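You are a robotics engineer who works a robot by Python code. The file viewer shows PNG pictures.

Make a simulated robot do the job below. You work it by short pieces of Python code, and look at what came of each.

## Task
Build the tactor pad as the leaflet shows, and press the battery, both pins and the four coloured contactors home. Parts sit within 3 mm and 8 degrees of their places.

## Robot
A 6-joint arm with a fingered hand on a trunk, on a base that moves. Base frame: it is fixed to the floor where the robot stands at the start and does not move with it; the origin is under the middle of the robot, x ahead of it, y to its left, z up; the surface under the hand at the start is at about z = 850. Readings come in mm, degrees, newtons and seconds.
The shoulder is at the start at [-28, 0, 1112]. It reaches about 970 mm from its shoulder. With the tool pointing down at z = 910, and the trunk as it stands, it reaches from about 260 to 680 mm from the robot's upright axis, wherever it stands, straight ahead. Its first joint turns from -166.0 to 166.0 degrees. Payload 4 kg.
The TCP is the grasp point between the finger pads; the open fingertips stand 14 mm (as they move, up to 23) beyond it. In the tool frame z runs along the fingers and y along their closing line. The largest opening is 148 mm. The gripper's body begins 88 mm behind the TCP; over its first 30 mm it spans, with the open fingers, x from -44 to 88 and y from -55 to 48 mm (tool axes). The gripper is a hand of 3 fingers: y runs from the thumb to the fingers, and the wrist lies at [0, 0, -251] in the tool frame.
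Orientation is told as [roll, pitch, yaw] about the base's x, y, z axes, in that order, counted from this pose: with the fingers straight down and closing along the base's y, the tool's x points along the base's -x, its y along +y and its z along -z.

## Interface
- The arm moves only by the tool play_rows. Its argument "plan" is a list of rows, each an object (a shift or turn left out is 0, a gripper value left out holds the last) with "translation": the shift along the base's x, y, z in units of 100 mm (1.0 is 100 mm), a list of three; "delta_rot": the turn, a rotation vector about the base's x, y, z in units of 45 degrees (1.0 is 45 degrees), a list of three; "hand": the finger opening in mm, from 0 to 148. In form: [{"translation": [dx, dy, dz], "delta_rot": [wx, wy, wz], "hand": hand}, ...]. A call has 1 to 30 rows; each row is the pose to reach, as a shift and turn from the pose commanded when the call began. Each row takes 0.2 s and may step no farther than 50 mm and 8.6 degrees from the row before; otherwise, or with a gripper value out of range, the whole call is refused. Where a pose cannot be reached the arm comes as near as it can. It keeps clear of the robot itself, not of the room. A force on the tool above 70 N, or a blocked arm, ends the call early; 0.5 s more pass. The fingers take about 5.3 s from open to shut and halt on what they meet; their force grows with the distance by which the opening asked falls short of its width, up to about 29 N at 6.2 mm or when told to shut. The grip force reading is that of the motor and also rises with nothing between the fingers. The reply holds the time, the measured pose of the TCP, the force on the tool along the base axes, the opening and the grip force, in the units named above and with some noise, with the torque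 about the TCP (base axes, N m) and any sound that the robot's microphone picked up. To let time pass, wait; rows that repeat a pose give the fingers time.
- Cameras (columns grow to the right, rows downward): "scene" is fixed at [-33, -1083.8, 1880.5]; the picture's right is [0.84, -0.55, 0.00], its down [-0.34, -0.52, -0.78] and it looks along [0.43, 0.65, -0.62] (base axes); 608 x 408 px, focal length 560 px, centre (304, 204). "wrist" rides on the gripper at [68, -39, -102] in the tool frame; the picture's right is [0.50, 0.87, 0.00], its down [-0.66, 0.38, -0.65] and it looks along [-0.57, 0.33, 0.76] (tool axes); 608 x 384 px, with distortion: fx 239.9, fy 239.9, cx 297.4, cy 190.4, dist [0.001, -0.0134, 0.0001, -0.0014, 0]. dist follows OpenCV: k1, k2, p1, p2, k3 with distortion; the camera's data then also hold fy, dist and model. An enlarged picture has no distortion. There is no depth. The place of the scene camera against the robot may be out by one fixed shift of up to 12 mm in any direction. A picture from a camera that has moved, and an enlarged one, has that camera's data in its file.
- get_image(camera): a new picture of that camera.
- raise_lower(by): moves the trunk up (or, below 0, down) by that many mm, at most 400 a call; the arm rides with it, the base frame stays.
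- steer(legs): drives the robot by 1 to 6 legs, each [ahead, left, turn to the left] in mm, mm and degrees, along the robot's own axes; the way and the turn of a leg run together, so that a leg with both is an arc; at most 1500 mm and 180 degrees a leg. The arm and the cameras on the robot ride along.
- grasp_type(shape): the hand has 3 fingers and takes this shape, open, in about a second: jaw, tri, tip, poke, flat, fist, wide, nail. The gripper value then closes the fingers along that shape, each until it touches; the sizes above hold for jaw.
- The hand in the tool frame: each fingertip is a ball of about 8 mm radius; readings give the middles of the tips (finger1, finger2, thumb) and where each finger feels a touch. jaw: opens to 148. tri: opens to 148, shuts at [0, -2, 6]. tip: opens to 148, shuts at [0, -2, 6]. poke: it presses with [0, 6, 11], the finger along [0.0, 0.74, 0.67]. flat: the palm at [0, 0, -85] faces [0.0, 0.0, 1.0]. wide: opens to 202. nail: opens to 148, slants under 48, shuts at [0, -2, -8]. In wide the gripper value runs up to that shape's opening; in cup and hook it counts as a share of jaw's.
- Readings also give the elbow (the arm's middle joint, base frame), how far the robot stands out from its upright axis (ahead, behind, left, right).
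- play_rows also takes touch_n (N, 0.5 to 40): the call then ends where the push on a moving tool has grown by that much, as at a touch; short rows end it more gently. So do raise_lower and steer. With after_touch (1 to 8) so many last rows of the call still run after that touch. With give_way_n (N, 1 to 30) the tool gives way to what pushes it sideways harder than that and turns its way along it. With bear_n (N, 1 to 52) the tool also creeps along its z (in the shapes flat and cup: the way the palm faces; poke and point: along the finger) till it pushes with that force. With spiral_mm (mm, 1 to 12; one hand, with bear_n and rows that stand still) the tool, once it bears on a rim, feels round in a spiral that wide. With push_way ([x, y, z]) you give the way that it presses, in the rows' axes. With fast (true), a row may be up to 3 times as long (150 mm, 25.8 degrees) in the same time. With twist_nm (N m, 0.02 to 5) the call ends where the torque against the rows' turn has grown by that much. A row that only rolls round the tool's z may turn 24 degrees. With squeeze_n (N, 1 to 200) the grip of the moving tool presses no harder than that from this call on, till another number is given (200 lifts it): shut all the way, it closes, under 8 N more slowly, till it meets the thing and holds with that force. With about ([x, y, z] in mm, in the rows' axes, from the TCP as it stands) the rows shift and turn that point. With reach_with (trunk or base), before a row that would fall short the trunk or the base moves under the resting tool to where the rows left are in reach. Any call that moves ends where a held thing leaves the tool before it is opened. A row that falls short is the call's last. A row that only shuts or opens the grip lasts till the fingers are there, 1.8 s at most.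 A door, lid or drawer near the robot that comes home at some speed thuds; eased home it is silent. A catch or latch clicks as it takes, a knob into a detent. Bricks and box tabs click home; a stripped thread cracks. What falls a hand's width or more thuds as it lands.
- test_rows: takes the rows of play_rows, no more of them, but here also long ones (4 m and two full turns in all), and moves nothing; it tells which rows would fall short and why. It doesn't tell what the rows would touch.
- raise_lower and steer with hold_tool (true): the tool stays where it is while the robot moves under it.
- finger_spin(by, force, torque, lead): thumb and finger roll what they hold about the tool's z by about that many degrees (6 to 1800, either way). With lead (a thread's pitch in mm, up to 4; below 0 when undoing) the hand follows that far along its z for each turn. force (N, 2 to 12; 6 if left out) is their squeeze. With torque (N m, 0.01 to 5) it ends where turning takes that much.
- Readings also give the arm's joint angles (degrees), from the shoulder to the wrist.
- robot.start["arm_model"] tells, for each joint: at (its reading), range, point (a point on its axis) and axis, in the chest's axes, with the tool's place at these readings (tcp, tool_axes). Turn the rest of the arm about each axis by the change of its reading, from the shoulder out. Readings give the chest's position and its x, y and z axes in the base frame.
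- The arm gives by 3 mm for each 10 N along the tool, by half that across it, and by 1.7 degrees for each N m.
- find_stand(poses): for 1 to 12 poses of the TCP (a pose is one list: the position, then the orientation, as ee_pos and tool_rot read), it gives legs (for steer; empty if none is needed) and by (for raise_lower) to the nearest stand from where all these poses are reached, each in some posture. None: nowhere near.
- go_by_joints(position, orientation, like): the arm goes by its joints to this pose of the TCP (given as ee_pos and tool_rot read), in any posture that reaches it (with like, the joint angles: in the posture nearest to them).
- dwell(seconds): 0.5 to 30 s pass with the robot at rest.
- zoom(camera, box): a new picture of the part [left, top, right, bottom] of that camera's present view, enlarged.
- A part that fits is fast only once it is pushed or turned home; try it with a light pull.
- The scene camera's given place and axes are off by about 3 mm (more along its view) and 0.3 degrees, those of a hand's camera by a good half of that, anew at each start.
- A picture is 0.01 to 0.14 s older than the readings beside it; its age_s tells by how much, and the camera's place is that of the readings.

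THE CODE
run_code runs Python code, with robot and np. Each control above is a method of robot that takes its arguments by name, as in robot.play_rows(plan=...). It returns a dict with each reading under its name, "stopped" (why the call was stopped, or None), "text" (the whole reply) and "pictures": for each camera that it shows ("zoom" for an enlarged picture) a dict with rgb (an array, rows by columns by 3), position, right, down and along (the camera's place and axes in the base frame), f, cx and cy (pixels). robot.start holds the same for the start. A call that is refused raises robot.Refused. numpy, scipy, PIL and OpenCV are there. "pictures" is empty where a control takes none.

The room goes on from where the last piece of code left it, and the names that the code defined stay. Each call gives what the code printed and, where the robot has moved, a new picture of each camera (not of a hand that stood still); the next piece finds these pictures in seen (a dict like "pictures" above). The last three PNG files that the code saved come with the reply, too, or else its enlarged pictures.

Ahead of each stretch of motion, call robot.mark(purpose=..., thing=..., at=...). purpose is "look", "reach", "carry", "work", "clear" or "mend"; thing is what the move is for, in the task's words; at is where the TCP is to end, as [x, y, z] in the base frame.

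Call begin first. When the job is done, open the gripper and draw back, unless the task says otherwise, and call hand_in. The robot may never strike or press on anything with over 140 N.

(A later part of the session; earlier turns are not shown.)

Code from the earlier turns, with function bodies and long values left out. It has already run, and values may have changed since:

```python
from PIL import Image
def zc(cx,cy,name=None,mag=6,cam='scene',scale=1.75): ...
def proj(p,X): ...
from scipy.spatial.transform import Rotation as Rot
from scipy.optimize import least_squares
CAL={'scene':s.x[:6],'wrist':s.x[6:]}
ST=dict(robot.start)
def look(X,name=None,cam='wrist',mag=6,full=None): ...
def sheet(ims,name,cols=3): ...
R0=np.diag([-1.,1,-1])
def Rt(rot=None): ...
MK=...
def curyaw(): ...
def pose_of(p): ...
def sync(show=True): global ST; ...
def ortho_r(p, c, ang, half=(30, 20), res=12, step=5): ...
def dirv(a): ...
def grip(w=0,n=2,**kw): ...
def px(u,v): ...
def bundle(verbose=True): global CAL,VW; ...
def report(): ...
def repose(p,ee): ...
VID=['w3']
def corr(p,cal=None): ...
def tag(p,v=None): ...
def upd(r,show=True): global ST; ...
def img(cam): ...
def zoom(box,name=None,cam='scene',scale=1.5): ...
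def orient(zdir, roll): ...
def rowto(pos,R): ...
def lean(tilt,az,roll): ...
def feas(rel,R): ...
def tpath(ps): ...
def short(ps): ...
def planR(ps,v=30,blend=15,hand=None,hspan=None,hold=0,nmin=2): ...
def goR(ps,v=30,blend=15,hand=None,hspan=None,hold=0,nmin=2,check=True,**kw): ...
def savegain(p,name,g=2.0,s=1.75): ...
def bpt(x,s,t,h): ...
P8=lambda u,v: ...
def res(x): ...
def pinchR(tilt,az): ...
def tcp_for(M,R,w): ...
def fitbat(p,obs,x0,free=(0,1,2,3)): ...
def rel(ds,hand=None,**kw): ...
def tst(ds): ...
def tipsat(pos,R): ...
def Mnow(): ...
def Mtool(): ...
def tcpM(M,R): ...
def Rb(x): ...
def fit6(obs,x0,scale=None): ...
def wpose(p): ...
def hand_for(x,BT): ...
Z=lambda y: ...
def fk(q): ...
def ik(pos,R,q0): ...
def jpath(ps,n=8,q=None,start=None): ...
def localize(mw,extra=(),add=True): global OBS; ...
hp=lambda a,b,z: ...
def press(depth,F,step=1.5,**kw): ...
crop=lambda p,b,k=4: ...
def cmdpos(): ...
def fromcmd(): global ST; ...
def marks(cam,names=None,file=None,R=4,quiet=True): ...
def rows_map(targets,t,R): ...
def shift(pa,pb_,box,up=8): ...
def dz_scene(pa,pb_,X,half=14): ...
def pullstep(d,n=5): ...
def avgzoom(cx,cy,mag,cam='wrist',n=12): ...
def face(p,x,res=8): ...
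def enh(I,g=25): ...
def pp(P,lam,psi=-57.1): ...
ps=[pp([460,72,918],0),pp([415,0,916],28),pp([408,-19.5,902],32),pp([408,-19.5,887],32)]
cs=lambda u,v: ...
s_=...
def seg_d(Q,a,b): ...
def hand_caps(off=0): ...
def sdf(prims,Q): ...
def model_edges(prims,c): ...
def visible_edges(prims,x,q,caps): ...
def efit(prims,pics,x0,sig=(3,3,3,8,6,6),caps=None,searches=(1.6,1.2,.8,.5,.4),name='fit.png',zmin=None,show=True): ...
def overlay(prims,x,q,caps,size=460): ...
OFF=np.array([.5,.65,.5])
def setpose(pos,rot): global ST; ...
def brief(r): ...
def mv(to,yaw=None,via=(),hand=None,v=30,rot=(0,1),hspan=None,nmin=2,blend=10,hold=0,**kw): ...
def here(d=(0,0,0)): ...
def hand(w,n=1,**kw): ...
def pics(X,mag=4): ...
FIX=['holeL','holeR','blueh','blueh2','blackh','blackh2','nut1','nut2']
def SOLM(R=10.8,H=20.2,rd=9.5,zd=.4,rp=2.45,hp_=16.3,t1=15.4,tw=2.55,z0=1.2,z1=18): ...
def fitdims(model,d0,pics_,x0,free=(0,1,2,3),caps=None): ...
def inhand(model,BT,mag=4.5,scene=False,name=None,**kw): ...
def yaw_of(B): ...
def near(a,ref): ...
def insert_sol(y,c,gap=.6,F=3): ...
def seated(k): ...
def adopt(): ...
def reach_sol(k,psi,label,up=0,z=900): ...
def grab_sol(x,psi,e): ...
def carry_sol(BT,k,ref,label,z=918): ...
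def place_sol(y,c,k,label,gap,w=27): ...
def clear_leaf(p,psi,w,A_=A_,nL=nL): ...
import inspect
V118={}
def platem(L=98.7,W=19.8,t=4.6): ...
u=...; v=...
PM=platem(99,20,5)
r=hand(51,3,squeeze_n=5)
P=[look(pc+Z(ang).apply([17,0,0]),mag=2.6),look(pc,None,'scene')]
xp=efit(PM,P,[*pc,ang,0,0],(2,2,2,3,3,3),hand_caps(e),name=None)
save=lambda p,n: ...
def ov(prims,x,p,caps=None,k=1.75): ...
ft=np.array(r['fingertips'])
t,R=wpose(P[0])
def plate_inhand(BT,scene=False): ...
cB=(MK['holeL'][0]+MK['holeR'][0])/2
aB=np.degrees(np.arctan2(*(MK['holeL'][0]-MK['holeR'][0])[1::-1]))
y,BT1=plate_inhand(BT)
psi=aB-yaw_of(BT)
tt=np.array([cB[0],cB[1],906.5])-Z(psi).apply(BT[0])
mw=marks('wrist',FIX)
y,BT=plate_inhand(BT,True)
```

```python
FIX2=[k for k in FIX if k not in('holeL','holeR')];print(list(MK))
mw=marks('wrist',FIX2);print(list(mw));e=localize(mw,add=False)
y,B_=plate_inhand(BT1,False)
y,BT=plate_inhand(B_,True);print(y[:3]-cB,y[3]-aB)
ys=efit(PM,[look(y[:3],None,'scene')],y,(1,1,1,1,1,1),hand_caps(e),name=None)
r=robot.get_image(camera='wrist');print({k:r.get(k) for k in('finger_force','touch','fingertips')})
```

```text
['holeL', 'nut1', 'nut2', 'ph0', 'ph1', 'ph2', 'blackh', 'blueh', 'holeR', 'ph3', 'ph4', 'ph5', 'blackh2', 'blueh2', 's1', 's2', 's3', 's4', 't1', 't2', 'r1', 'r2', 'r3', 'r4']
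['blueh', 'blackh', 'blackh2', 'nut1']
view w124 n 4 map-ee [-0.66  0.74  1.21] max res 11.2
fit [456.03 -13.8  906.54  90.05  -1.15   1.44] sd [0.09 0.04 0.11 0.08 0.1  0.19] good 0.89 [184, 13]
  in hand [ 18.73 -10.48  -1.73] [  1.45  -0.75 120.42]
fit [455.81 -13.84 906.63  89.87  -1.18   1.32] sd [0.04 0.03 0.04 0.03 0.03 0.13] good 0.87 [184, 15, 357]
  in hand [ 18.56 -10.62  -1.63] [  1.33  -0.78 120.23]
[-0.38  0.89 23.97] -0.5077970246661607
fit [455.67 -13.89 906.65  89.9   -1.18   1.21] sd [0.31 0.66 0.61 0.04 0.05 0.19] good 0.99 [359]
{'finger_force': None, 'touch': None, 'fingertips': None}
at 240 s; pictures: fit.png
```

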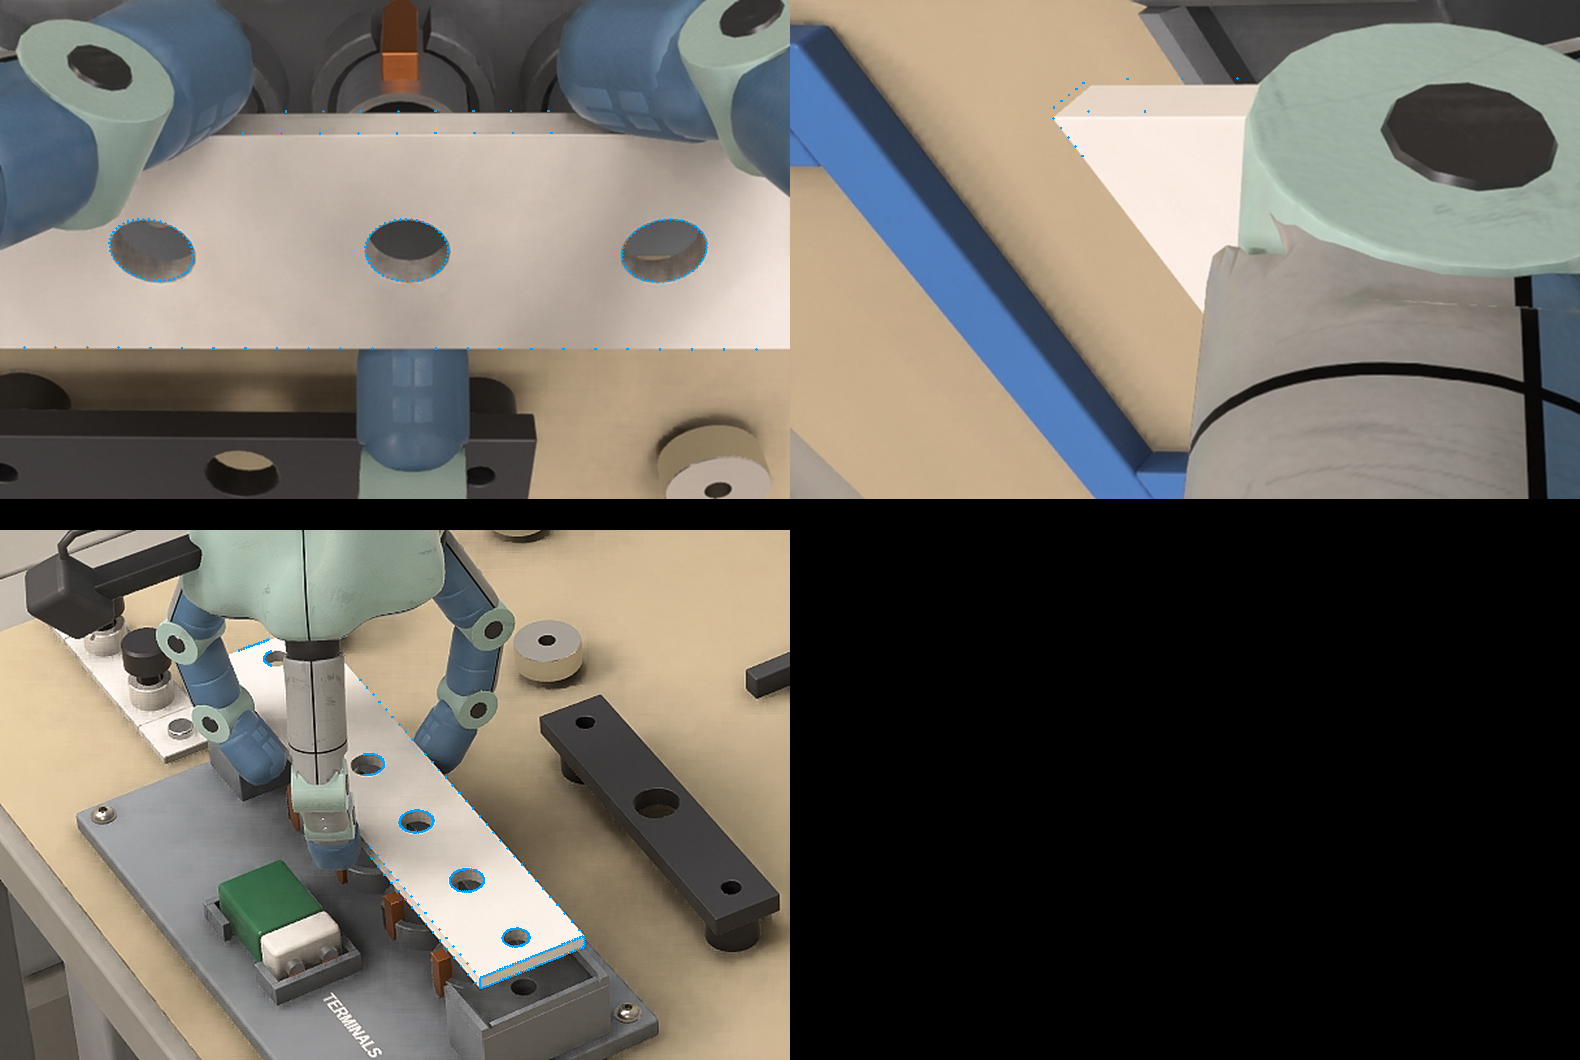

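```python
def plate_step(y,dz,F=3,v=3):
    dy=aB-y[3];t=here();piv=y[:3]-(t+e);sh=cB-y[:3]-(Z(dy).apply(piv)-piv)
    return mv(here([sh[0],sh[1],dz]),curyaw()+dy,via=[here([sh[0],sh[1],-1.5])],v=v,rot=(0,.35),blend=.5,hold=1,touch_n=F)
r=plate_step(y,-10)
e=localize(marks('wrist',FIX2),add=False);y,B_=plate_inhand(BT,False);y,BT=plate_inhand(B_,True);print(y[:3]-cB,y[3]-aB)
```

```text
t241.0 ee[445.2, 1.9, 896.6] rot[0.3, 0.1, -30.3] F[0.0, -0.5, -0.3] w51.2 ff1.3 touch: [[21.5, 17.8, 4.7], [-26.5, 15.4, 5.9], [-6.1, -29.2, 6.0]]
view w125 n 3 map-ee [-0.43 -0.5   0.04] max res 9.0
fit [456.31 -16.42 895.42  89.89  -1.76   1.28] sd [0.09 0.04 0.11 0.08 0.1  0.19] good 0.94 [184, 12]
  in hand [ 18.78 -10.9   -1.71] [  1.29  -1.51 120.23]
fit [456.26 -16.47 895.29  89.82  -1.91   1.32] sd [0.04 0.04 0.05 0.03 0.03 0.14] good 0.87 [184, 13, 360]
  in hand [ 18.77 -10.97  -1.84] [  1.33  -1.66 120.16]
[ 0.07 -1.74 12.63] -0.5572550678841424
at 241 s; pictures: scene, wrist, fit.png
```

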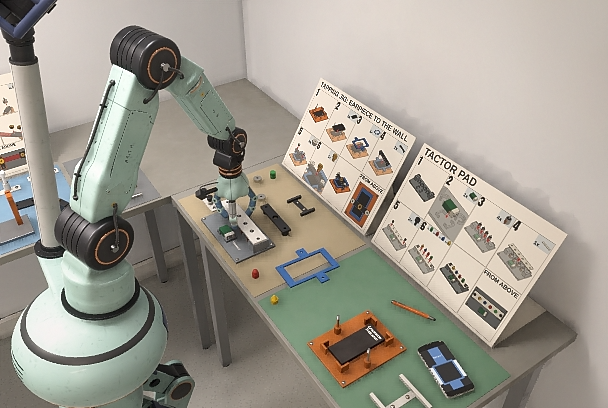

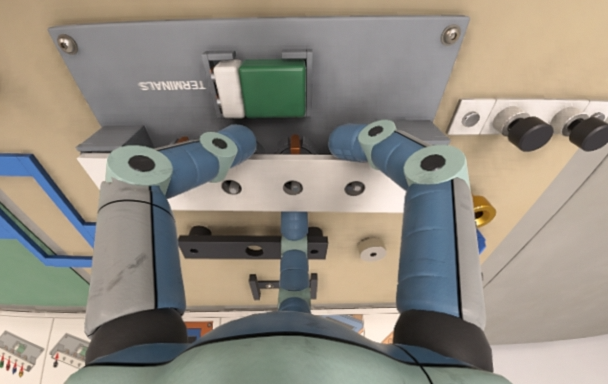

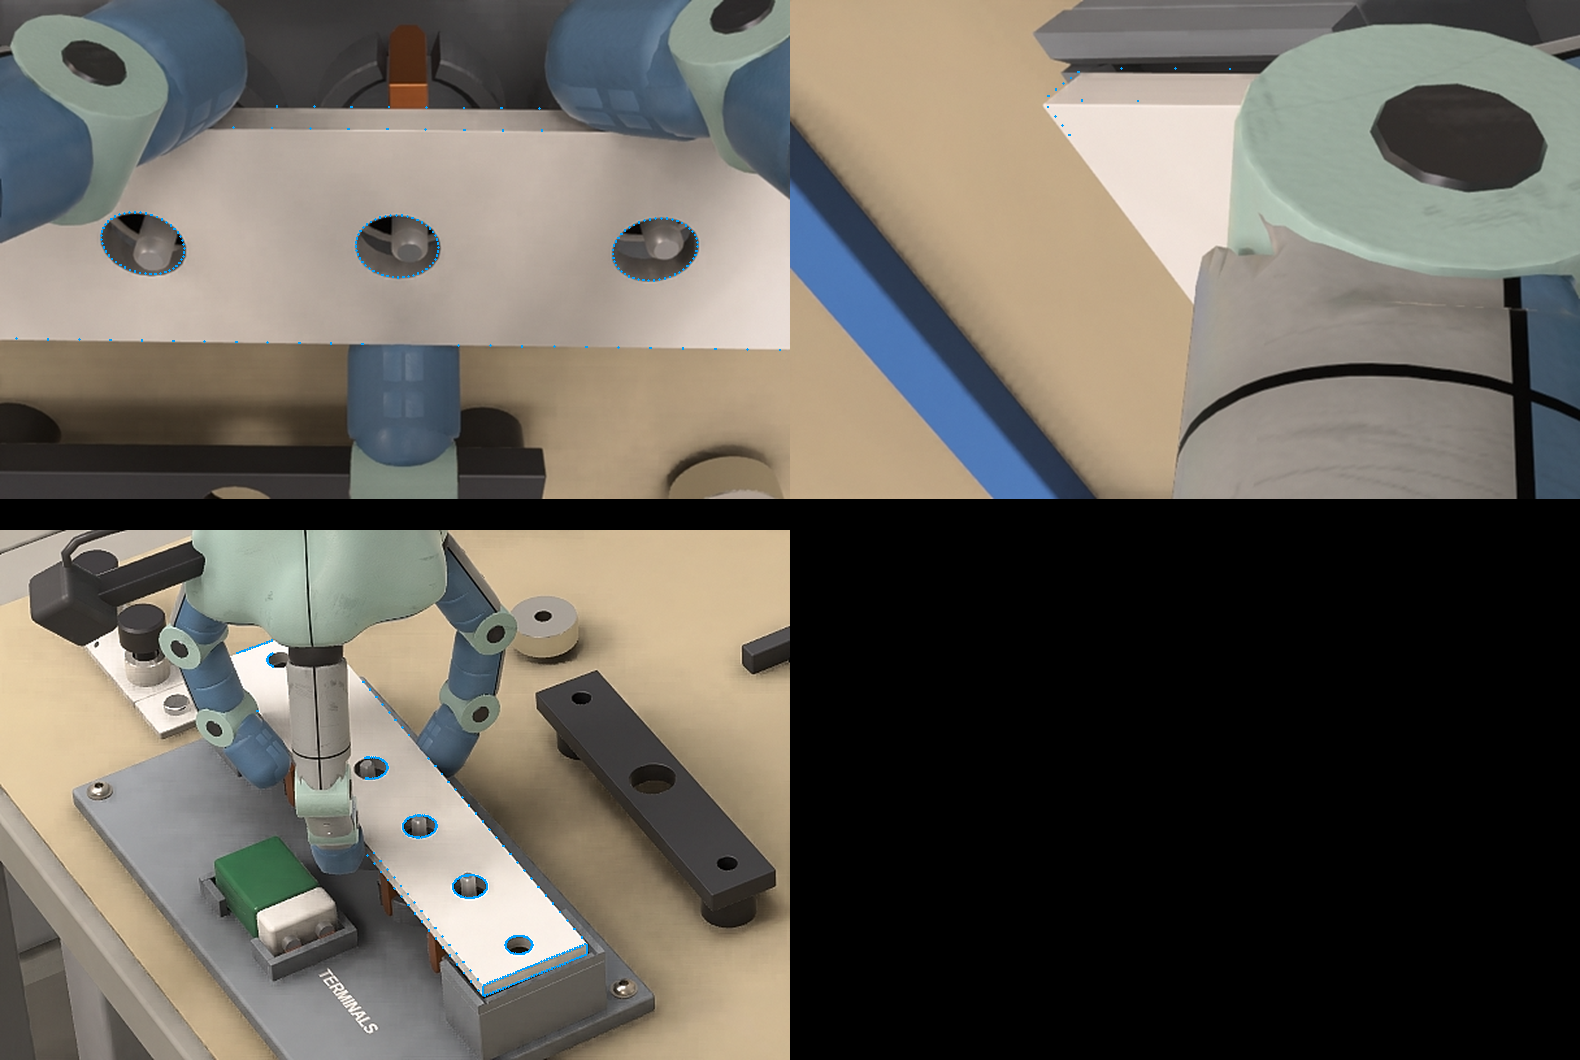

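```python
r=mv(here([-.2,.9,-8.8]),curyaw()+.5,via=[here([-.2,.9,-1.])],v=2.5,rot=(0,.35),blend=.5,hold=1,touch_n=3.5)
e=localize(marks('wrist',FIX2),add=False)
def plate_now():
    c0=cB+[0,0,5];P=[look(c0+[0,17,0],mag=3.2),look(c0+[-5,-95,0],mag=5),look(c0,None,'scene')];P=[p for p in P if p is not None];caps=hand_caps(e)
    y=efit(PM,P,[*c0,aB,0,0],(2,2,2,2,2,2),caps,name=None,searches=(2.2,1.6,1.2,.8,.5,.4));sheet([ov(PM,y,p,caps,1.3) for p in P],'fit.png',2);print(y-[*c0,aB,0,0]);return y
y=plate_now()
```

```text
t242.7 ee[446.0, 3.7, 887.5] rot[0.4, 0.0, -29.9] F[-0.6, 0.2, 2.0] w49.2 ff1.2 touch: [[20.8, 18.1, 5.1], [-26.7, 15.2, 5.2], [-6.4, -28.2, 5.1]]
view w126 n 4 map-ee [-0.04 -0.06 -0.31] max res 9.4
fit [456.42 -14.63 887.94  90.38  -0.02  -0.01] sd [0.04 0.03 0.05 0.04 0.03 0.14] good 0.74 [184, 14, 361]
[ 0.23  0.11  0.28  0.   -0.02 -0.01]
at 243 s; pictures: scene, wrist, fit.png
```

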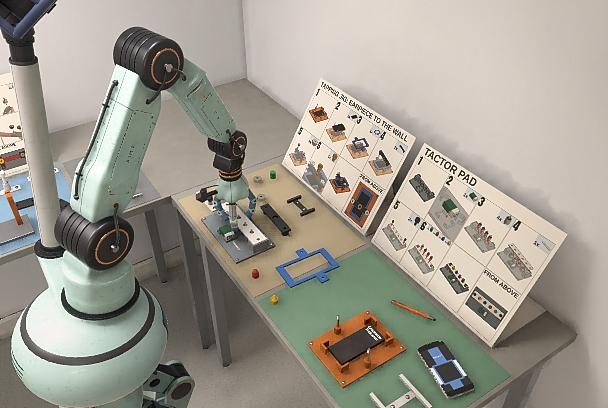

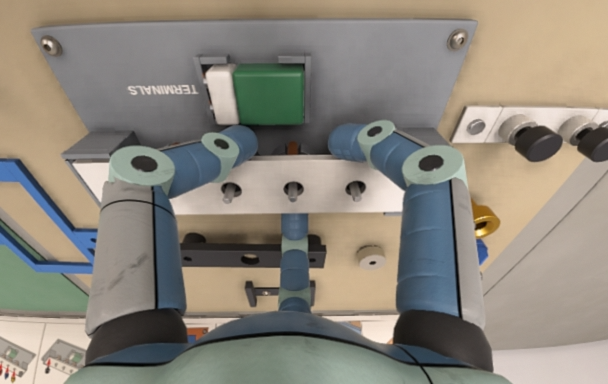

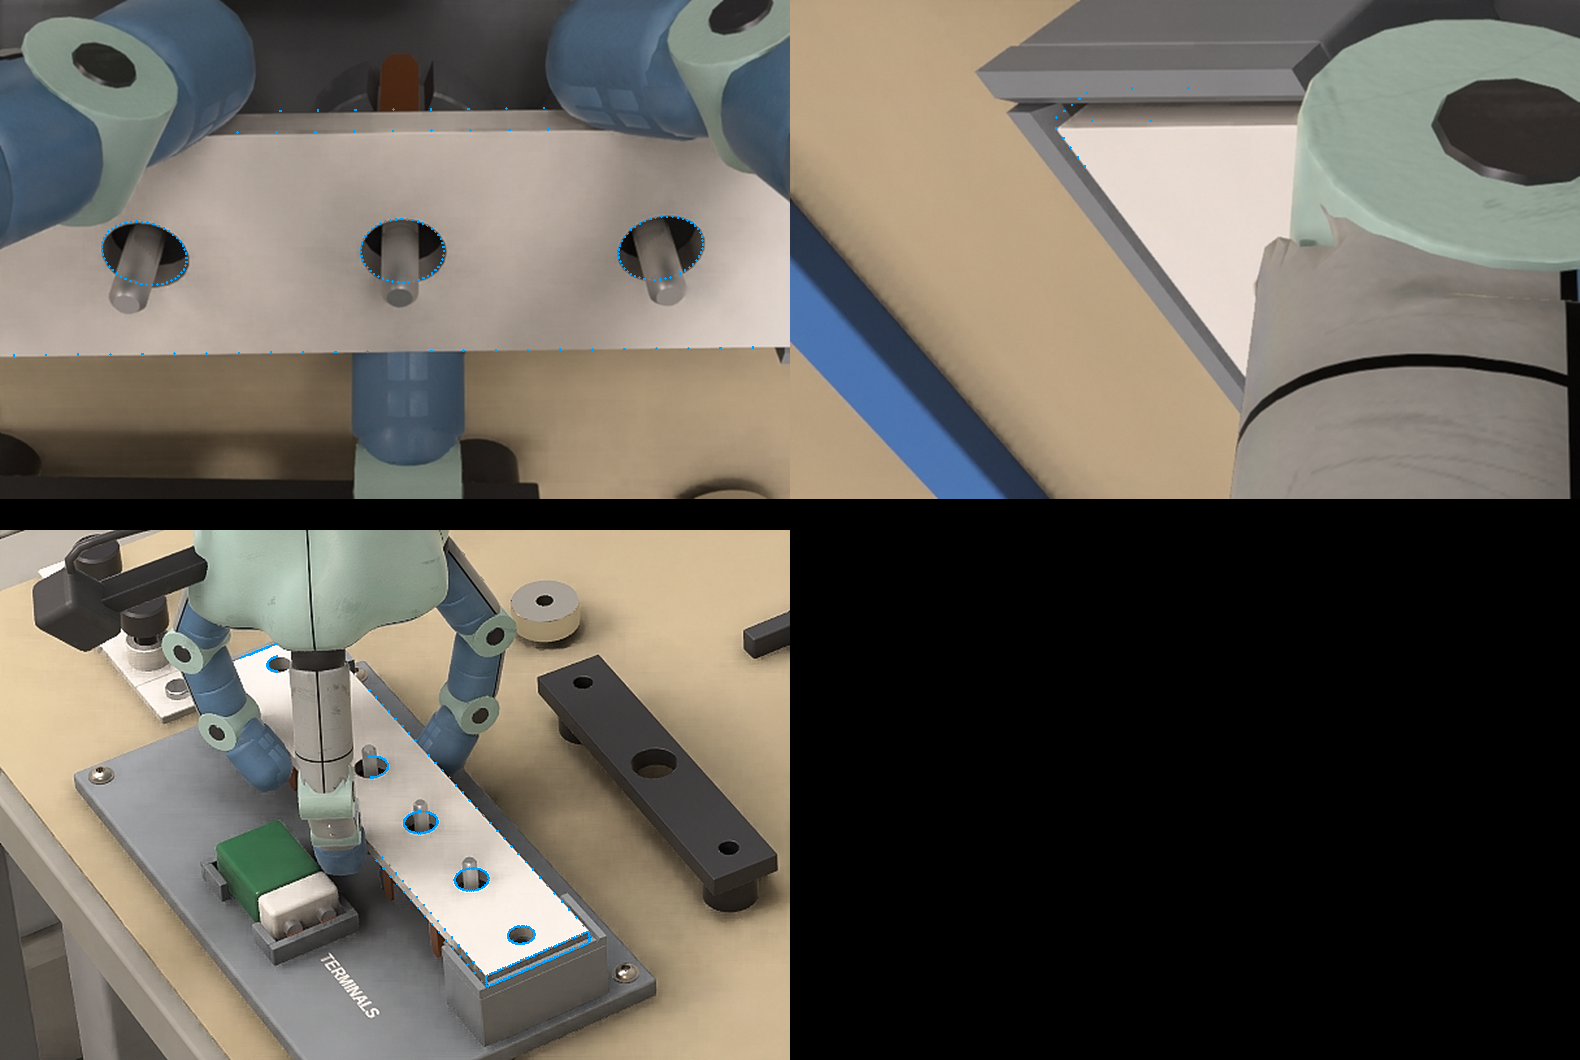

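```python
YP=y.copy()
pa=look(np.array([433,140,871.]),'a.png',mag=6);pb=look(np.array([432,179,871.]),None,mag=6);ps=look(np.array([433,160,871.]),None,'scene')
u,v=proj(corr(ps),np.array([433,160,868.]));crop(ps,(int(u)-70,int(v)-70,int(u)+70,int(v)+70),6).save('b.png')
l5=zc(408,215,'c.png',6,'scene')
```

```text
Traceback (most recent call last):
  File "code133", line 2, in <module>
    pa=look(np.array([433,140,871.]),'a.png',mag=6);pb=look(np.array([432,179,871.]),None,mag=6);ps=look(np.array([433,160,871.]),None,'scene')
  File "code9", line 23, in look
    return zc(u,v,name,mag,cam)
  File "code2", line 8, in zc
    return zoom([cx-w/2,cy-h/2,cx+w/2,cy+h/2],name,cam,scale)
  File "code23", line 26, in zoom
    if name: save(p,name,scale)
             ~~~~^^^^^^^^^^^^^^
TypeError: <lambda>() takes 2 positional arguments but 3 were given
at 243 s; pictures: 1483_zoom.png
```

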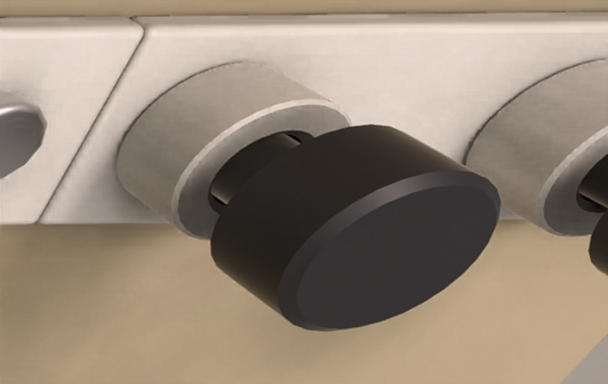

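```python
def save(p,n,s=1.75): Image.fromarray(np.asarray(p['rgb']).astype(np.uint8)).resize((int(p['rgb'].shape[1]*s),int(p['rgb'].shape[0]*s)),Image.LANCZOS).save(n)
pa=look(np.array([433,140,871.]),None,mag=6);pb=look(np.array([432,179,871.]),None,mag=6);ps=look(np.array([433,160,871.]),None,'scene')
u,v=proj(corr(ps),np.array([433,160,868.]));crop(ps,(int(u)-70,int(v)-70,int(u)+70,int(v)+70),6).save('b.png')
l5=zc(405,222,'c.png',6,'scene')
def pinm(R=9,H=9.5,rs=4,rc=8.5,zc=-17): return [('cyl',R,-H,-.6),('cone',R,-.6,0,R-.6),('circ',R,-H),('circ',R,-.6),('cyl',rs,zc,-H),('cyl',rc,-27,zc),('circ',rc,zc)]
xa=efit(pinm()[:4],[pa,ps,V118['pinA'][0]],[433.1,140.2,883,0,0,0],(2,2,2,0,0,0),name=None)
xa,da=fitdims(pinm,dict(R=9,H=9.5,rs=4,rc=8.5,zc=-17),[pa,ps,V118['pinA'][0]],xa,free=(0,1,2))
sheet([overlay(pinm(**da),xa,corr(p),None) for p in [pa,ps,V118['pinA'][0]]],'fit.png')
```

```text
fit [432.45 139.69 883.92   0.     0.     0.  ] sd [0.11 0.26 0.22 0.   0.   0.  ] good 0.41 [94, 99, 98]
[432.45 139.69 884.02   0.     0.     0.  ] {'R': np.float64(8.95), 'H': np.float64(10.15), 'rs': np.float64(4.0), 'rc': np.float64(8.25), 'zc': np.float64(-16.65)}
at 243 s; pictures: b.png, c.png, fit.png
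```

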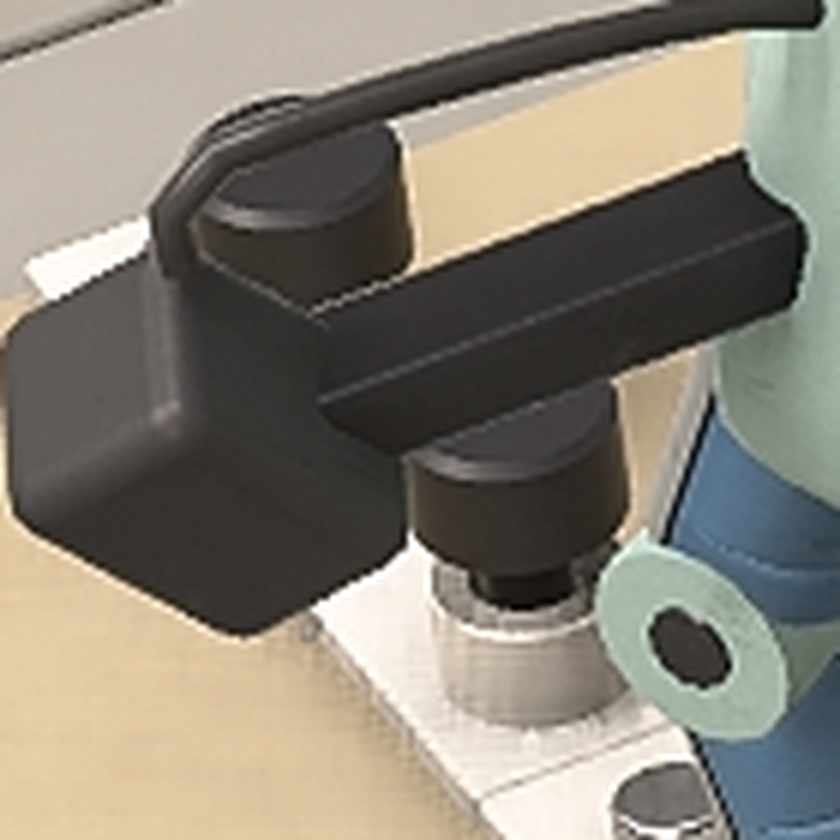

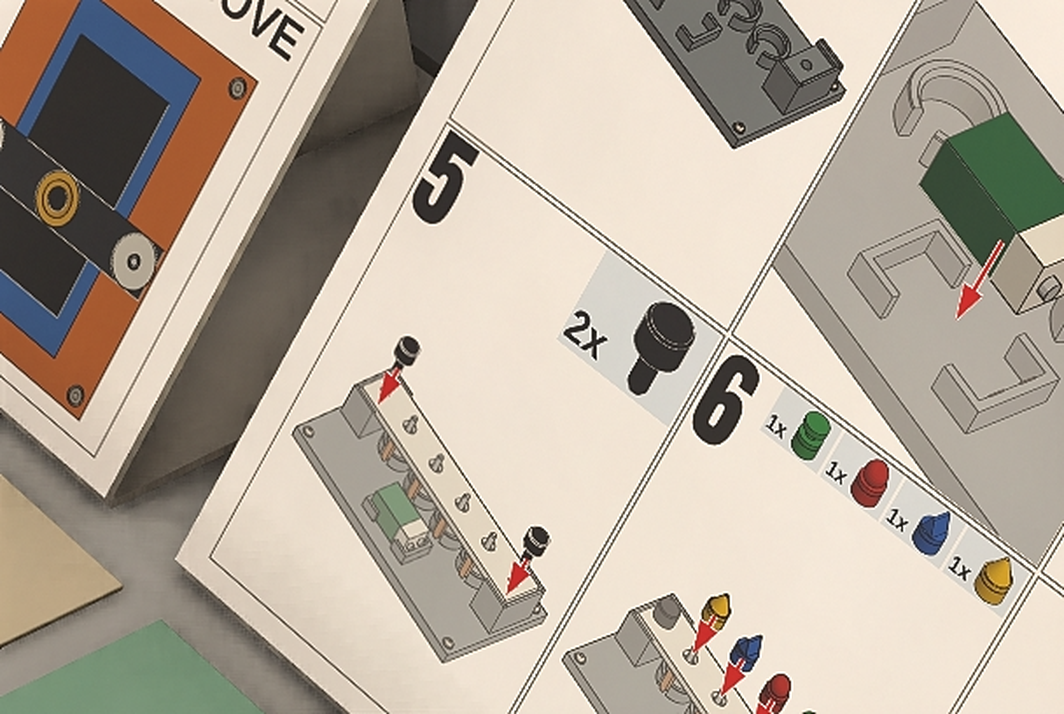

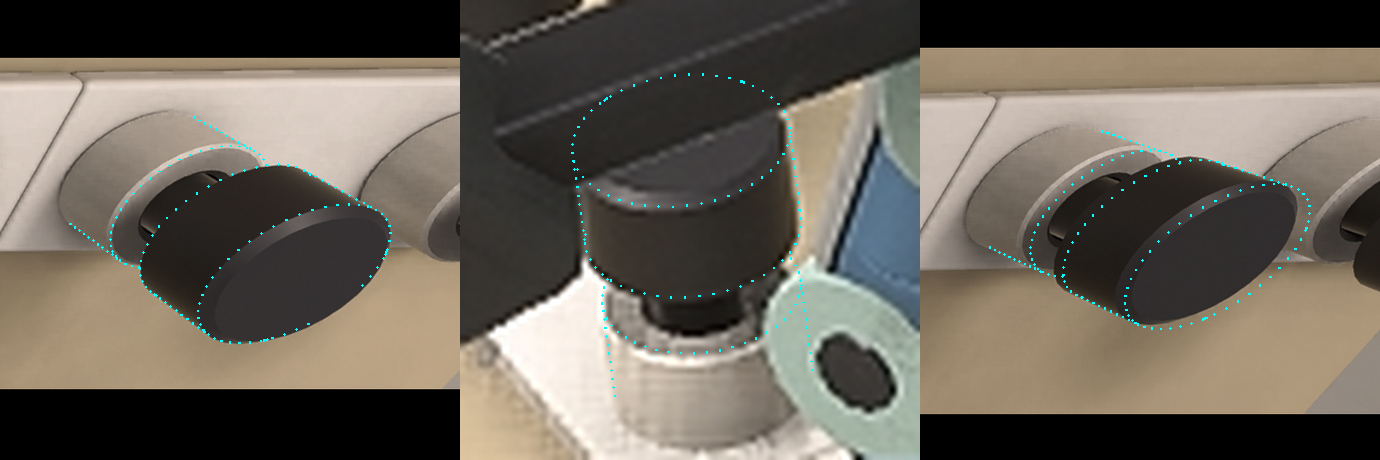

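```python
adopt();p0=here()
robot.mark(purpose='clear',thing='white plate',at=[p0[0],p0[1],918])
rows=[{'translation':[dx/100,0,dz/100],'hand':65.} for dx,dz in((.1,.3),(.4,1.5),(.7,4),(.7,10),(.5,20),(0,30))]
r=upd(robot.play_rows(plan=rows),False);brief(r);setpose(p0+[0,0,30],[0,0,curyaw()])
e=localize(marks('wrist',FIX2),add=False);YP2=plate_now()
assert abs(YP2[2]-887.8)<.7 and abs(YP2[4])<.4
robot.mark(purpose='reach',thing='first pin',at=[432.5,139.7,884.5])
mv([432.6,139.8,904],-30,via=[[434,130,918]],hand=30,hold=1)
```

```text
t245.0 ee[445.8, 3.3, 918.5] rot[0.5, 0.1, -29.9] F[0.3, 0.4, 0.3] w64.7 ff0.0
view w128 n 4 map-ee [-0.33  0.13  0.89] max res 7.2
fit [456.72 -14.4  887.84  90.42  -0.13   0.02] sd [0.04 0.04 0.06 0.04 0.04 0.16] good 0.70 [195, 8, 369]
[ 0.53  0.33  0.18  0.05 -0.13  0.02]
t246.7 ee[430.4, 140.2, 902.9] rot[0.4, 0.0, -29.9] F[0.9, -1.0, -0.1] w30.3 ff0.0
at 247 s; pictures: scene, wrist, fit.png
```

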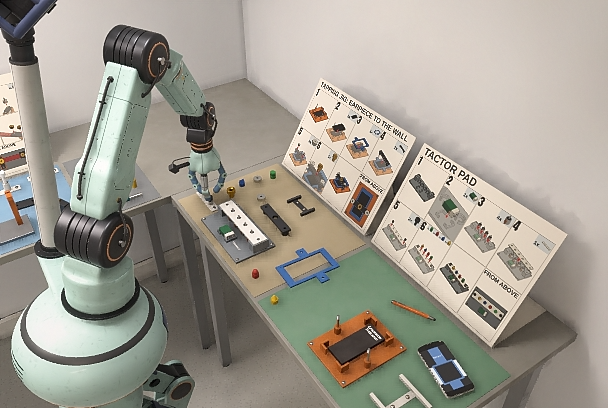

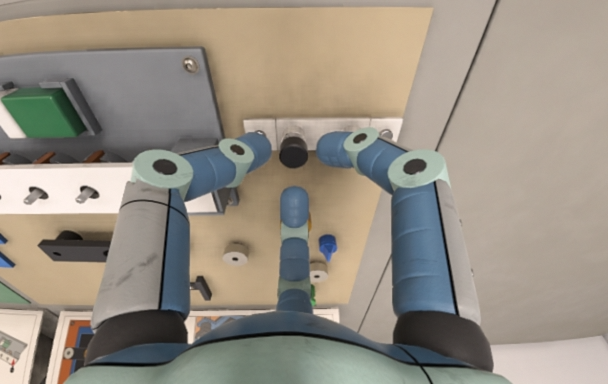

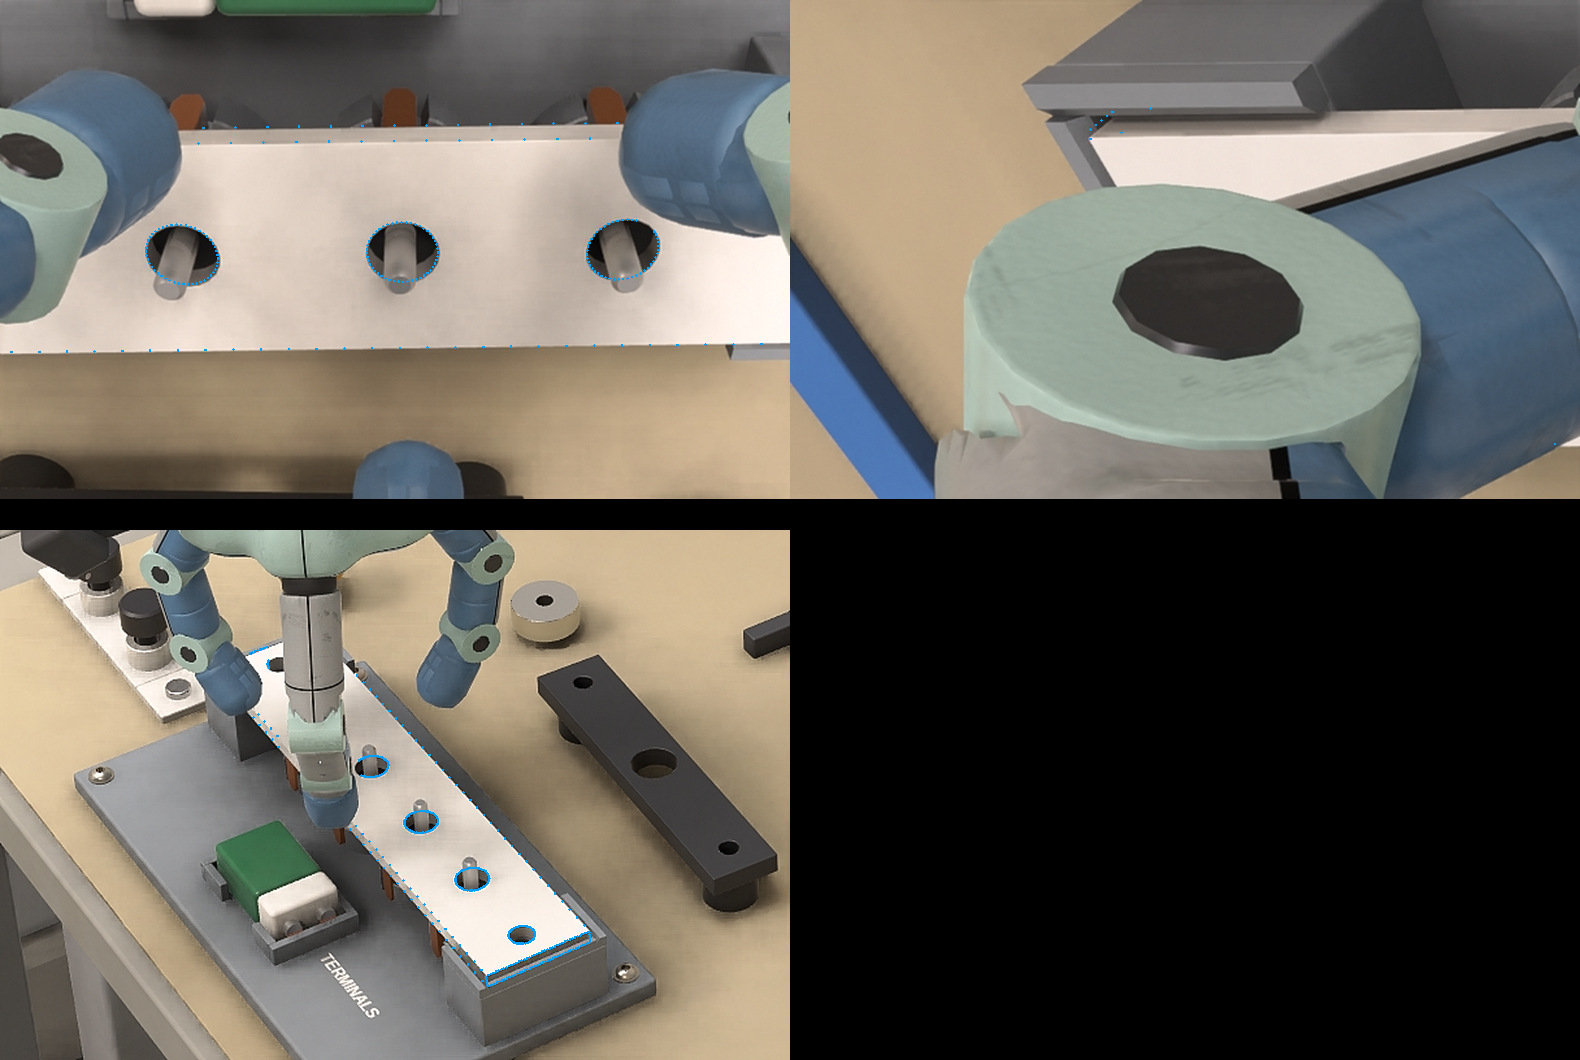

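```python
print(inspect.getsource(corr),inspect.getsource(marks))
sp=look(cB+[0,0,5],None,'scene')
PMT=[('box',(-99,-20,-.01),(99,20,0))]+PM[1:]
ys=efit(PMT,[sp],[*cB[:2],887.7,aB,0,0],(1,1,0,1,0,0),hand_caps(),name=None);print(ys-[*cB[:2],887.7,aB,0,0])
ov(PMT,ys,sp).save('a.png')
mw=marks('wrist',FIX2);print(list(mw));e=localize(mw,add=False)
PINH=lambda R=8.9,H=10.,ch=.7:[('cyl',R,-H,-ch),('cone',R,-ch,0,R-ch),('circ',R,-H),('circ',R,-ch),('circ',R-ch,0)]
P=pics([432.6,139.8,877],5.5)
xa=efit(PINH(),P,[432.6,139.8,883.6,0,0,0],(1.5,1.5,1.5,0,2,2),hand_caps(e))
_=fitdims(PINH,dict(R=8.9,H=10,ch=.7),[P[0],pa],xa,free=(0,1,2))
BL1=look(np.array([555,177,868.]),'b.png')
```

```text
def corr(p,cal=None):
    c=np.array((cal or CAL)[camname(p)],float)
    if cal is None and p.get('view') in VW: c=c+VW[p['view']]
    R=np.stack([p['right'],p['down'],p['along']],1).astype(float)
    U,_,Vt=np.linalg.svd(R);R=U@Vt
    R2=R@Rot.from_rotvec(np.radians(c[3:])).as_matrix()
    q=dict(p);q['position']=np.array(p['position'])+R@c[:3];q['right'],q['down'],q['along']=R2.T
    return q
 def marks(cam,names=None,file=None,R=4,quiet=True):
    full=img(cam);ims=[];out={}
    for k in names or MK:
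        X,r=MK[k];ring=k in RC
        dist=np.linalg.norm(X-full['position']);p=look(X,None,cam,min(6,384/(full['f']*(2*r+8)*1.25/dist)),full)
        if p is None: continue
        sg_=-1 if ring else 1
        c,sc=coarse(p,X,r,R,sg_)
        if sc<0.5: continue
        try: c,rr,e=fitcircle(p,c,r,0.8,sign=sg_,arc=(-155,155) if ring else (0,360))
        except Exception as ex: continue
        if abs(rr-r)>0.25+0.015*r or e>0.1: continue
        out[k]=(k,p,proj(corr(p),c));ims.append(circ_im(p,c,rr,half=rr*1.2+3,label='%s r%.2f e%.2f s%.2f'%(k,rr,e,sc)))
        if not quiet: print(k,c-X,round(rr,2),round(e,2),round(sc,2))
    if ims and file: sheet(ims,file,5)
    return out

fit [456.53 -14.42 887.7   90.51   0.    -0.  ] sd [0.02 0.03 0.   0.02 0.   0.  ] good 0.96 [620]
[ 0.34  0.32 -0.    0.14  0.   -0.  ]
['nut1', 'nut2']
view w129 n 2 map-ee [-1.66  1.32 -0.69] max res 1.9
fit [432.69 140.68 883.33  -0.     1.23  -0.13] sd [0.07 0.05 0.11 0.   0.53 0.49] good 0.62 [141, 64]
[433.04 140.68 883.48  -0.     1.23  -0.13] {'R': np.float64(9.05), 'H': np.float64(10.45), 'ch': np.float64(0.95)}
at 247 s; pictures: a.png, fit.png, b.png
```

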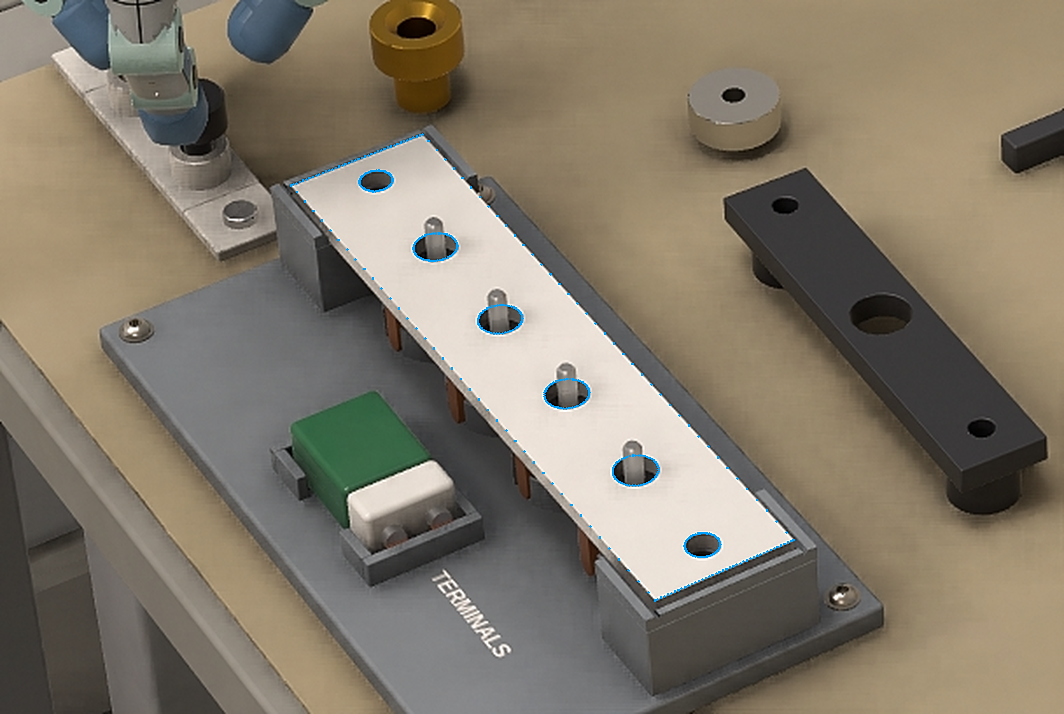

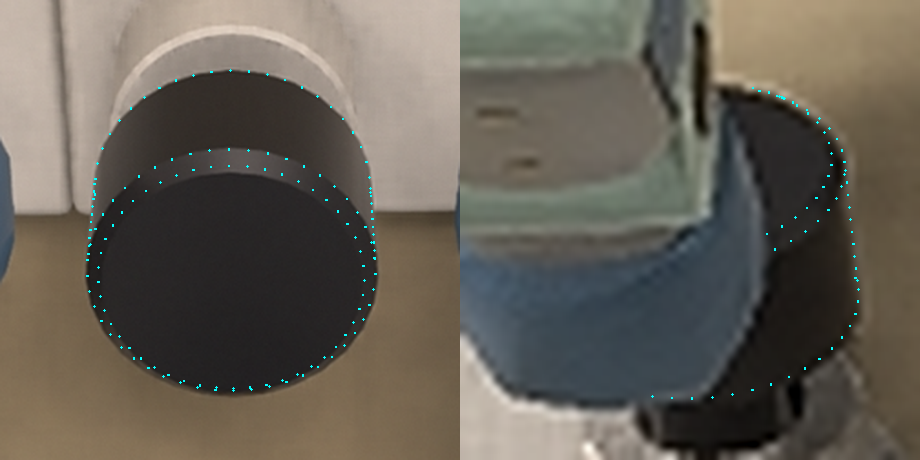

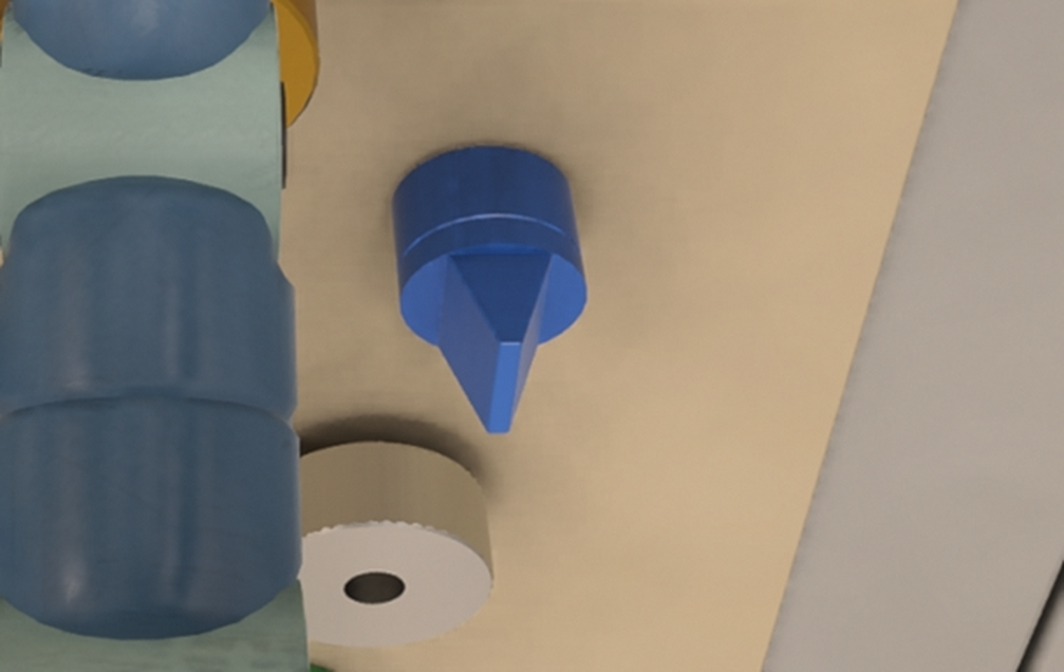

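```python
src=inspect.getsource(efit).replace("efit.good=good;return x","efit.good=good;efit.M=M;return x");exec(src);EFIT_SRC=src
PP=np.array([456.55,-14.45,887.75,90.45,0,0]);SS=(87.93,53.98,17.99,-17.99,-53.98,-87.93)
PMT=[('line',(a,s*20,0),(a+33,s*20,0)) for s in(1,-1) for a in range(-99,99,33)]+[('line',(s*99,-20,0),(s*99,20,0)) for s in(1,-1)]+PM[1:]+[('box',(0,0,-3),(.01,.01,-2.99))]
HP=[PP[:3]+Rb(PP)@[s,0,0] for s in SS]
OCC=[]   # things standing on the plate, as capsules
def occluded(q,X,caps):
    V=q['position']-X;V=V/np.linalg.norm(V,axis=1)[:,None];Q=X[:,None]+V[:,None]*np.arange(0,70,1.)[None,:,None];ok=np.zeros(len(X),bool)
    for a,b,r in caps: ok|=seg_d(Q,np.array(a,float),np.array(b,float)).min(1)<r
    return ok
def loc2(held=0,names=None):
    mw=marks('wrist',names or FIX2);VW.pop(VID[0],None)
    ob=[(p,MK[k][0],uv,1) for k,p,uv in mw.values()];e=np.zeros(3)
    if ob: e=localize(mw,add=False)
    full=img('wrist');P=[look(PP[:3]+Rb(PP)@[s,0,0],mag=4,full=full) for s in(-72,0,72)];P=[p for p in P if p is not None]
    efit(PMT,P,PP,(1.5,1.5,1.5,.4,.3,.3),hand_caps(e),name=None,show=False,searches=(2.,1.4,.8,.5));R=Rb(PP);M=[]
    caps=OCC+[(h,h+[0,0,8],3.5) for h in HP[1:5]]+([(here(e+[0,0,-held+6]),here(e+[0,0,4]),11)] if held else [])
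    for q,Pm,n,m,w,wt in efit.M:
        X=PP[:3]+Pm@R.T;k=~occluded(q,X,caps);p=[p for p in P if p['rgb'] is q['rgb']][0];M.append((p,X[k],n[k],m[k],w[k]))
    def res(v):
        C={'wrist':CAL['wrist']+v}
        return np.concatenate([(proj(corr(p,C),X)-uv)/np.hypot(.2,.15*p['f']/np.linalg.norm(X-p['position'])) for p,X,uv,w in ob]+[((proj(corr(p,C),X)-m)*n).sum(1)*w*.3 for p,X,n,m,w in M if len(X)]+[v/np.array([1.2,1.2,1.2,.1,.1,.1])])
    s=least_squares(res,VW.get(VID[0],np.zeros(6)),loss='soft_l1',f_scale=.7);VW[VID[0]]=s.x;t,Rh=wpose(P[0])
    print('loc2 marks',len(ob),'edges',sum(len(m[1]) for m in M),'map-ee',t-ST['ee_pos'],'rot',s.x[3:],'rms %.2f'%np.sqrt(np.mean(s.fun**2)));return t-ST['ee_pos']
e=loc2()
PINM=PINH(9,10.3,.95);P=pics([432.6,139.8,877],5.5)
xa=efit(PINM,P,xa,(1.5,1.5,1.5,0,2,2),hand_caps(e))
```

```text
view w129 n 3 map-ee [-1.02  1.14 -1.12] max res 3.3
loc2 marks 3 edges 267 map-ee [-1.63  0.74 -0.89] rot [-0.06  0.3   0.09] rms 0.28
fit [432.53 140.22 883.87  -0.     1.08  -0.12] sd [0.06 0.04 0.09 0.   0.41 0.43] good 0.79 [141, 62]
at 247 s; pictures: fit.png
```

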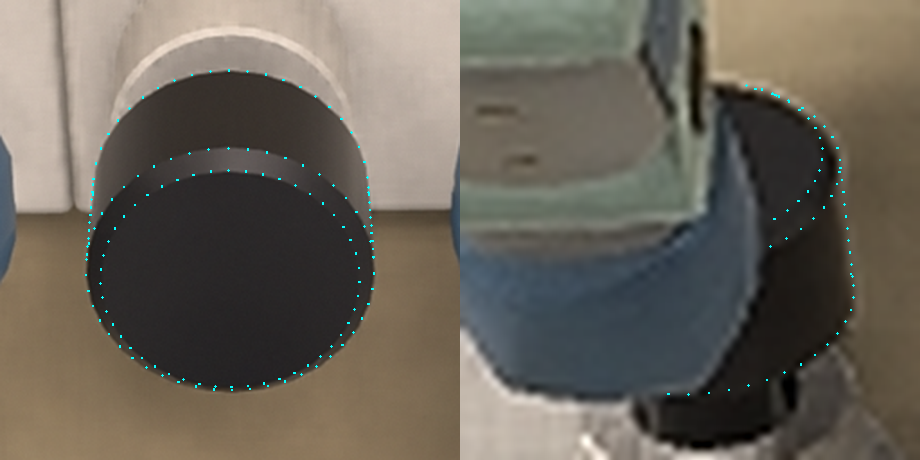

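```python
def esys(e): 
    c=cmdpos()+OFF-ST['ee_pos'];print('  e',e,'cmd-based',c);return .5*(e+c)
GC=np.array([-.3,.1,0])
mv(xa[:3]+[0,0,.8]-esys(e)-Z(-30).apply(GC),-30,v=9)
r=hand(13,3,squeeze_n=4.5)
y,BT=inhand(PINM,(GC+[0,0,-.8],np.eye(3)),mag=5.5,name='fit.png')
assert efit.good>.5 and r['finger_force']>2 and BT[0][2]>-2.8
robot.mark(purpose='carry',thing='first pin',at=[*HP[0][:2],903])
r=mv(here([0,0,22]),v=6)
p=look(here([0,0,-14]),'a.png',mag=5);s_=look(here([0,0,-14]),None,'scene');u,v=proj(corr(s_),here([0,0,-18]));crop(s_,(int(u)-60,int(v)-60,int(u)+60,int(v)+60),7).save('b.png')
```

```text
e [-1.63  0.74 -0.89] cmd-based [ 0.25  0.42 -0.13]
t247.7 ee[432.3, 138.8, 883.2] rot[0.4, 0.1, -29.9] F[-0.6, -0.7, 0.2] w30.3 ff0.0
t249.0 ee[432.3, 138.8, 883.6] rot[0.4, 0.1, -29.9] F[-0.19, -0.03, 0.21] w15.2 ff4.6 touch: [[7.8, 4.7, 5.2], [-7.5, 6.1, 4.7], [-1.0, -8.3, 6.1]]
fit [433.09 140.54 886.33 -30.03  -5.     4.92] sd [0.44 0.1  0.59 7.84 1.42 1.5 ] good 0.43 [91]
  in hand [-0.86  0.81  1.15] [ 4.92 -5.   -0.03]
Traceback (most recent call last):
  File "code138", line 7, in <module>
    assert efit.good>.5 and r['finger_force']>2 and BT[0][2]>-2.8
           ^^^^^^^^^^^^^^^^^^^^^^^^^^^^^^^^^^^^^^^^^^^^^^^^^^^^^^
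AssertionError
at 249 s; pictures: scene, wrist, fit.png
```

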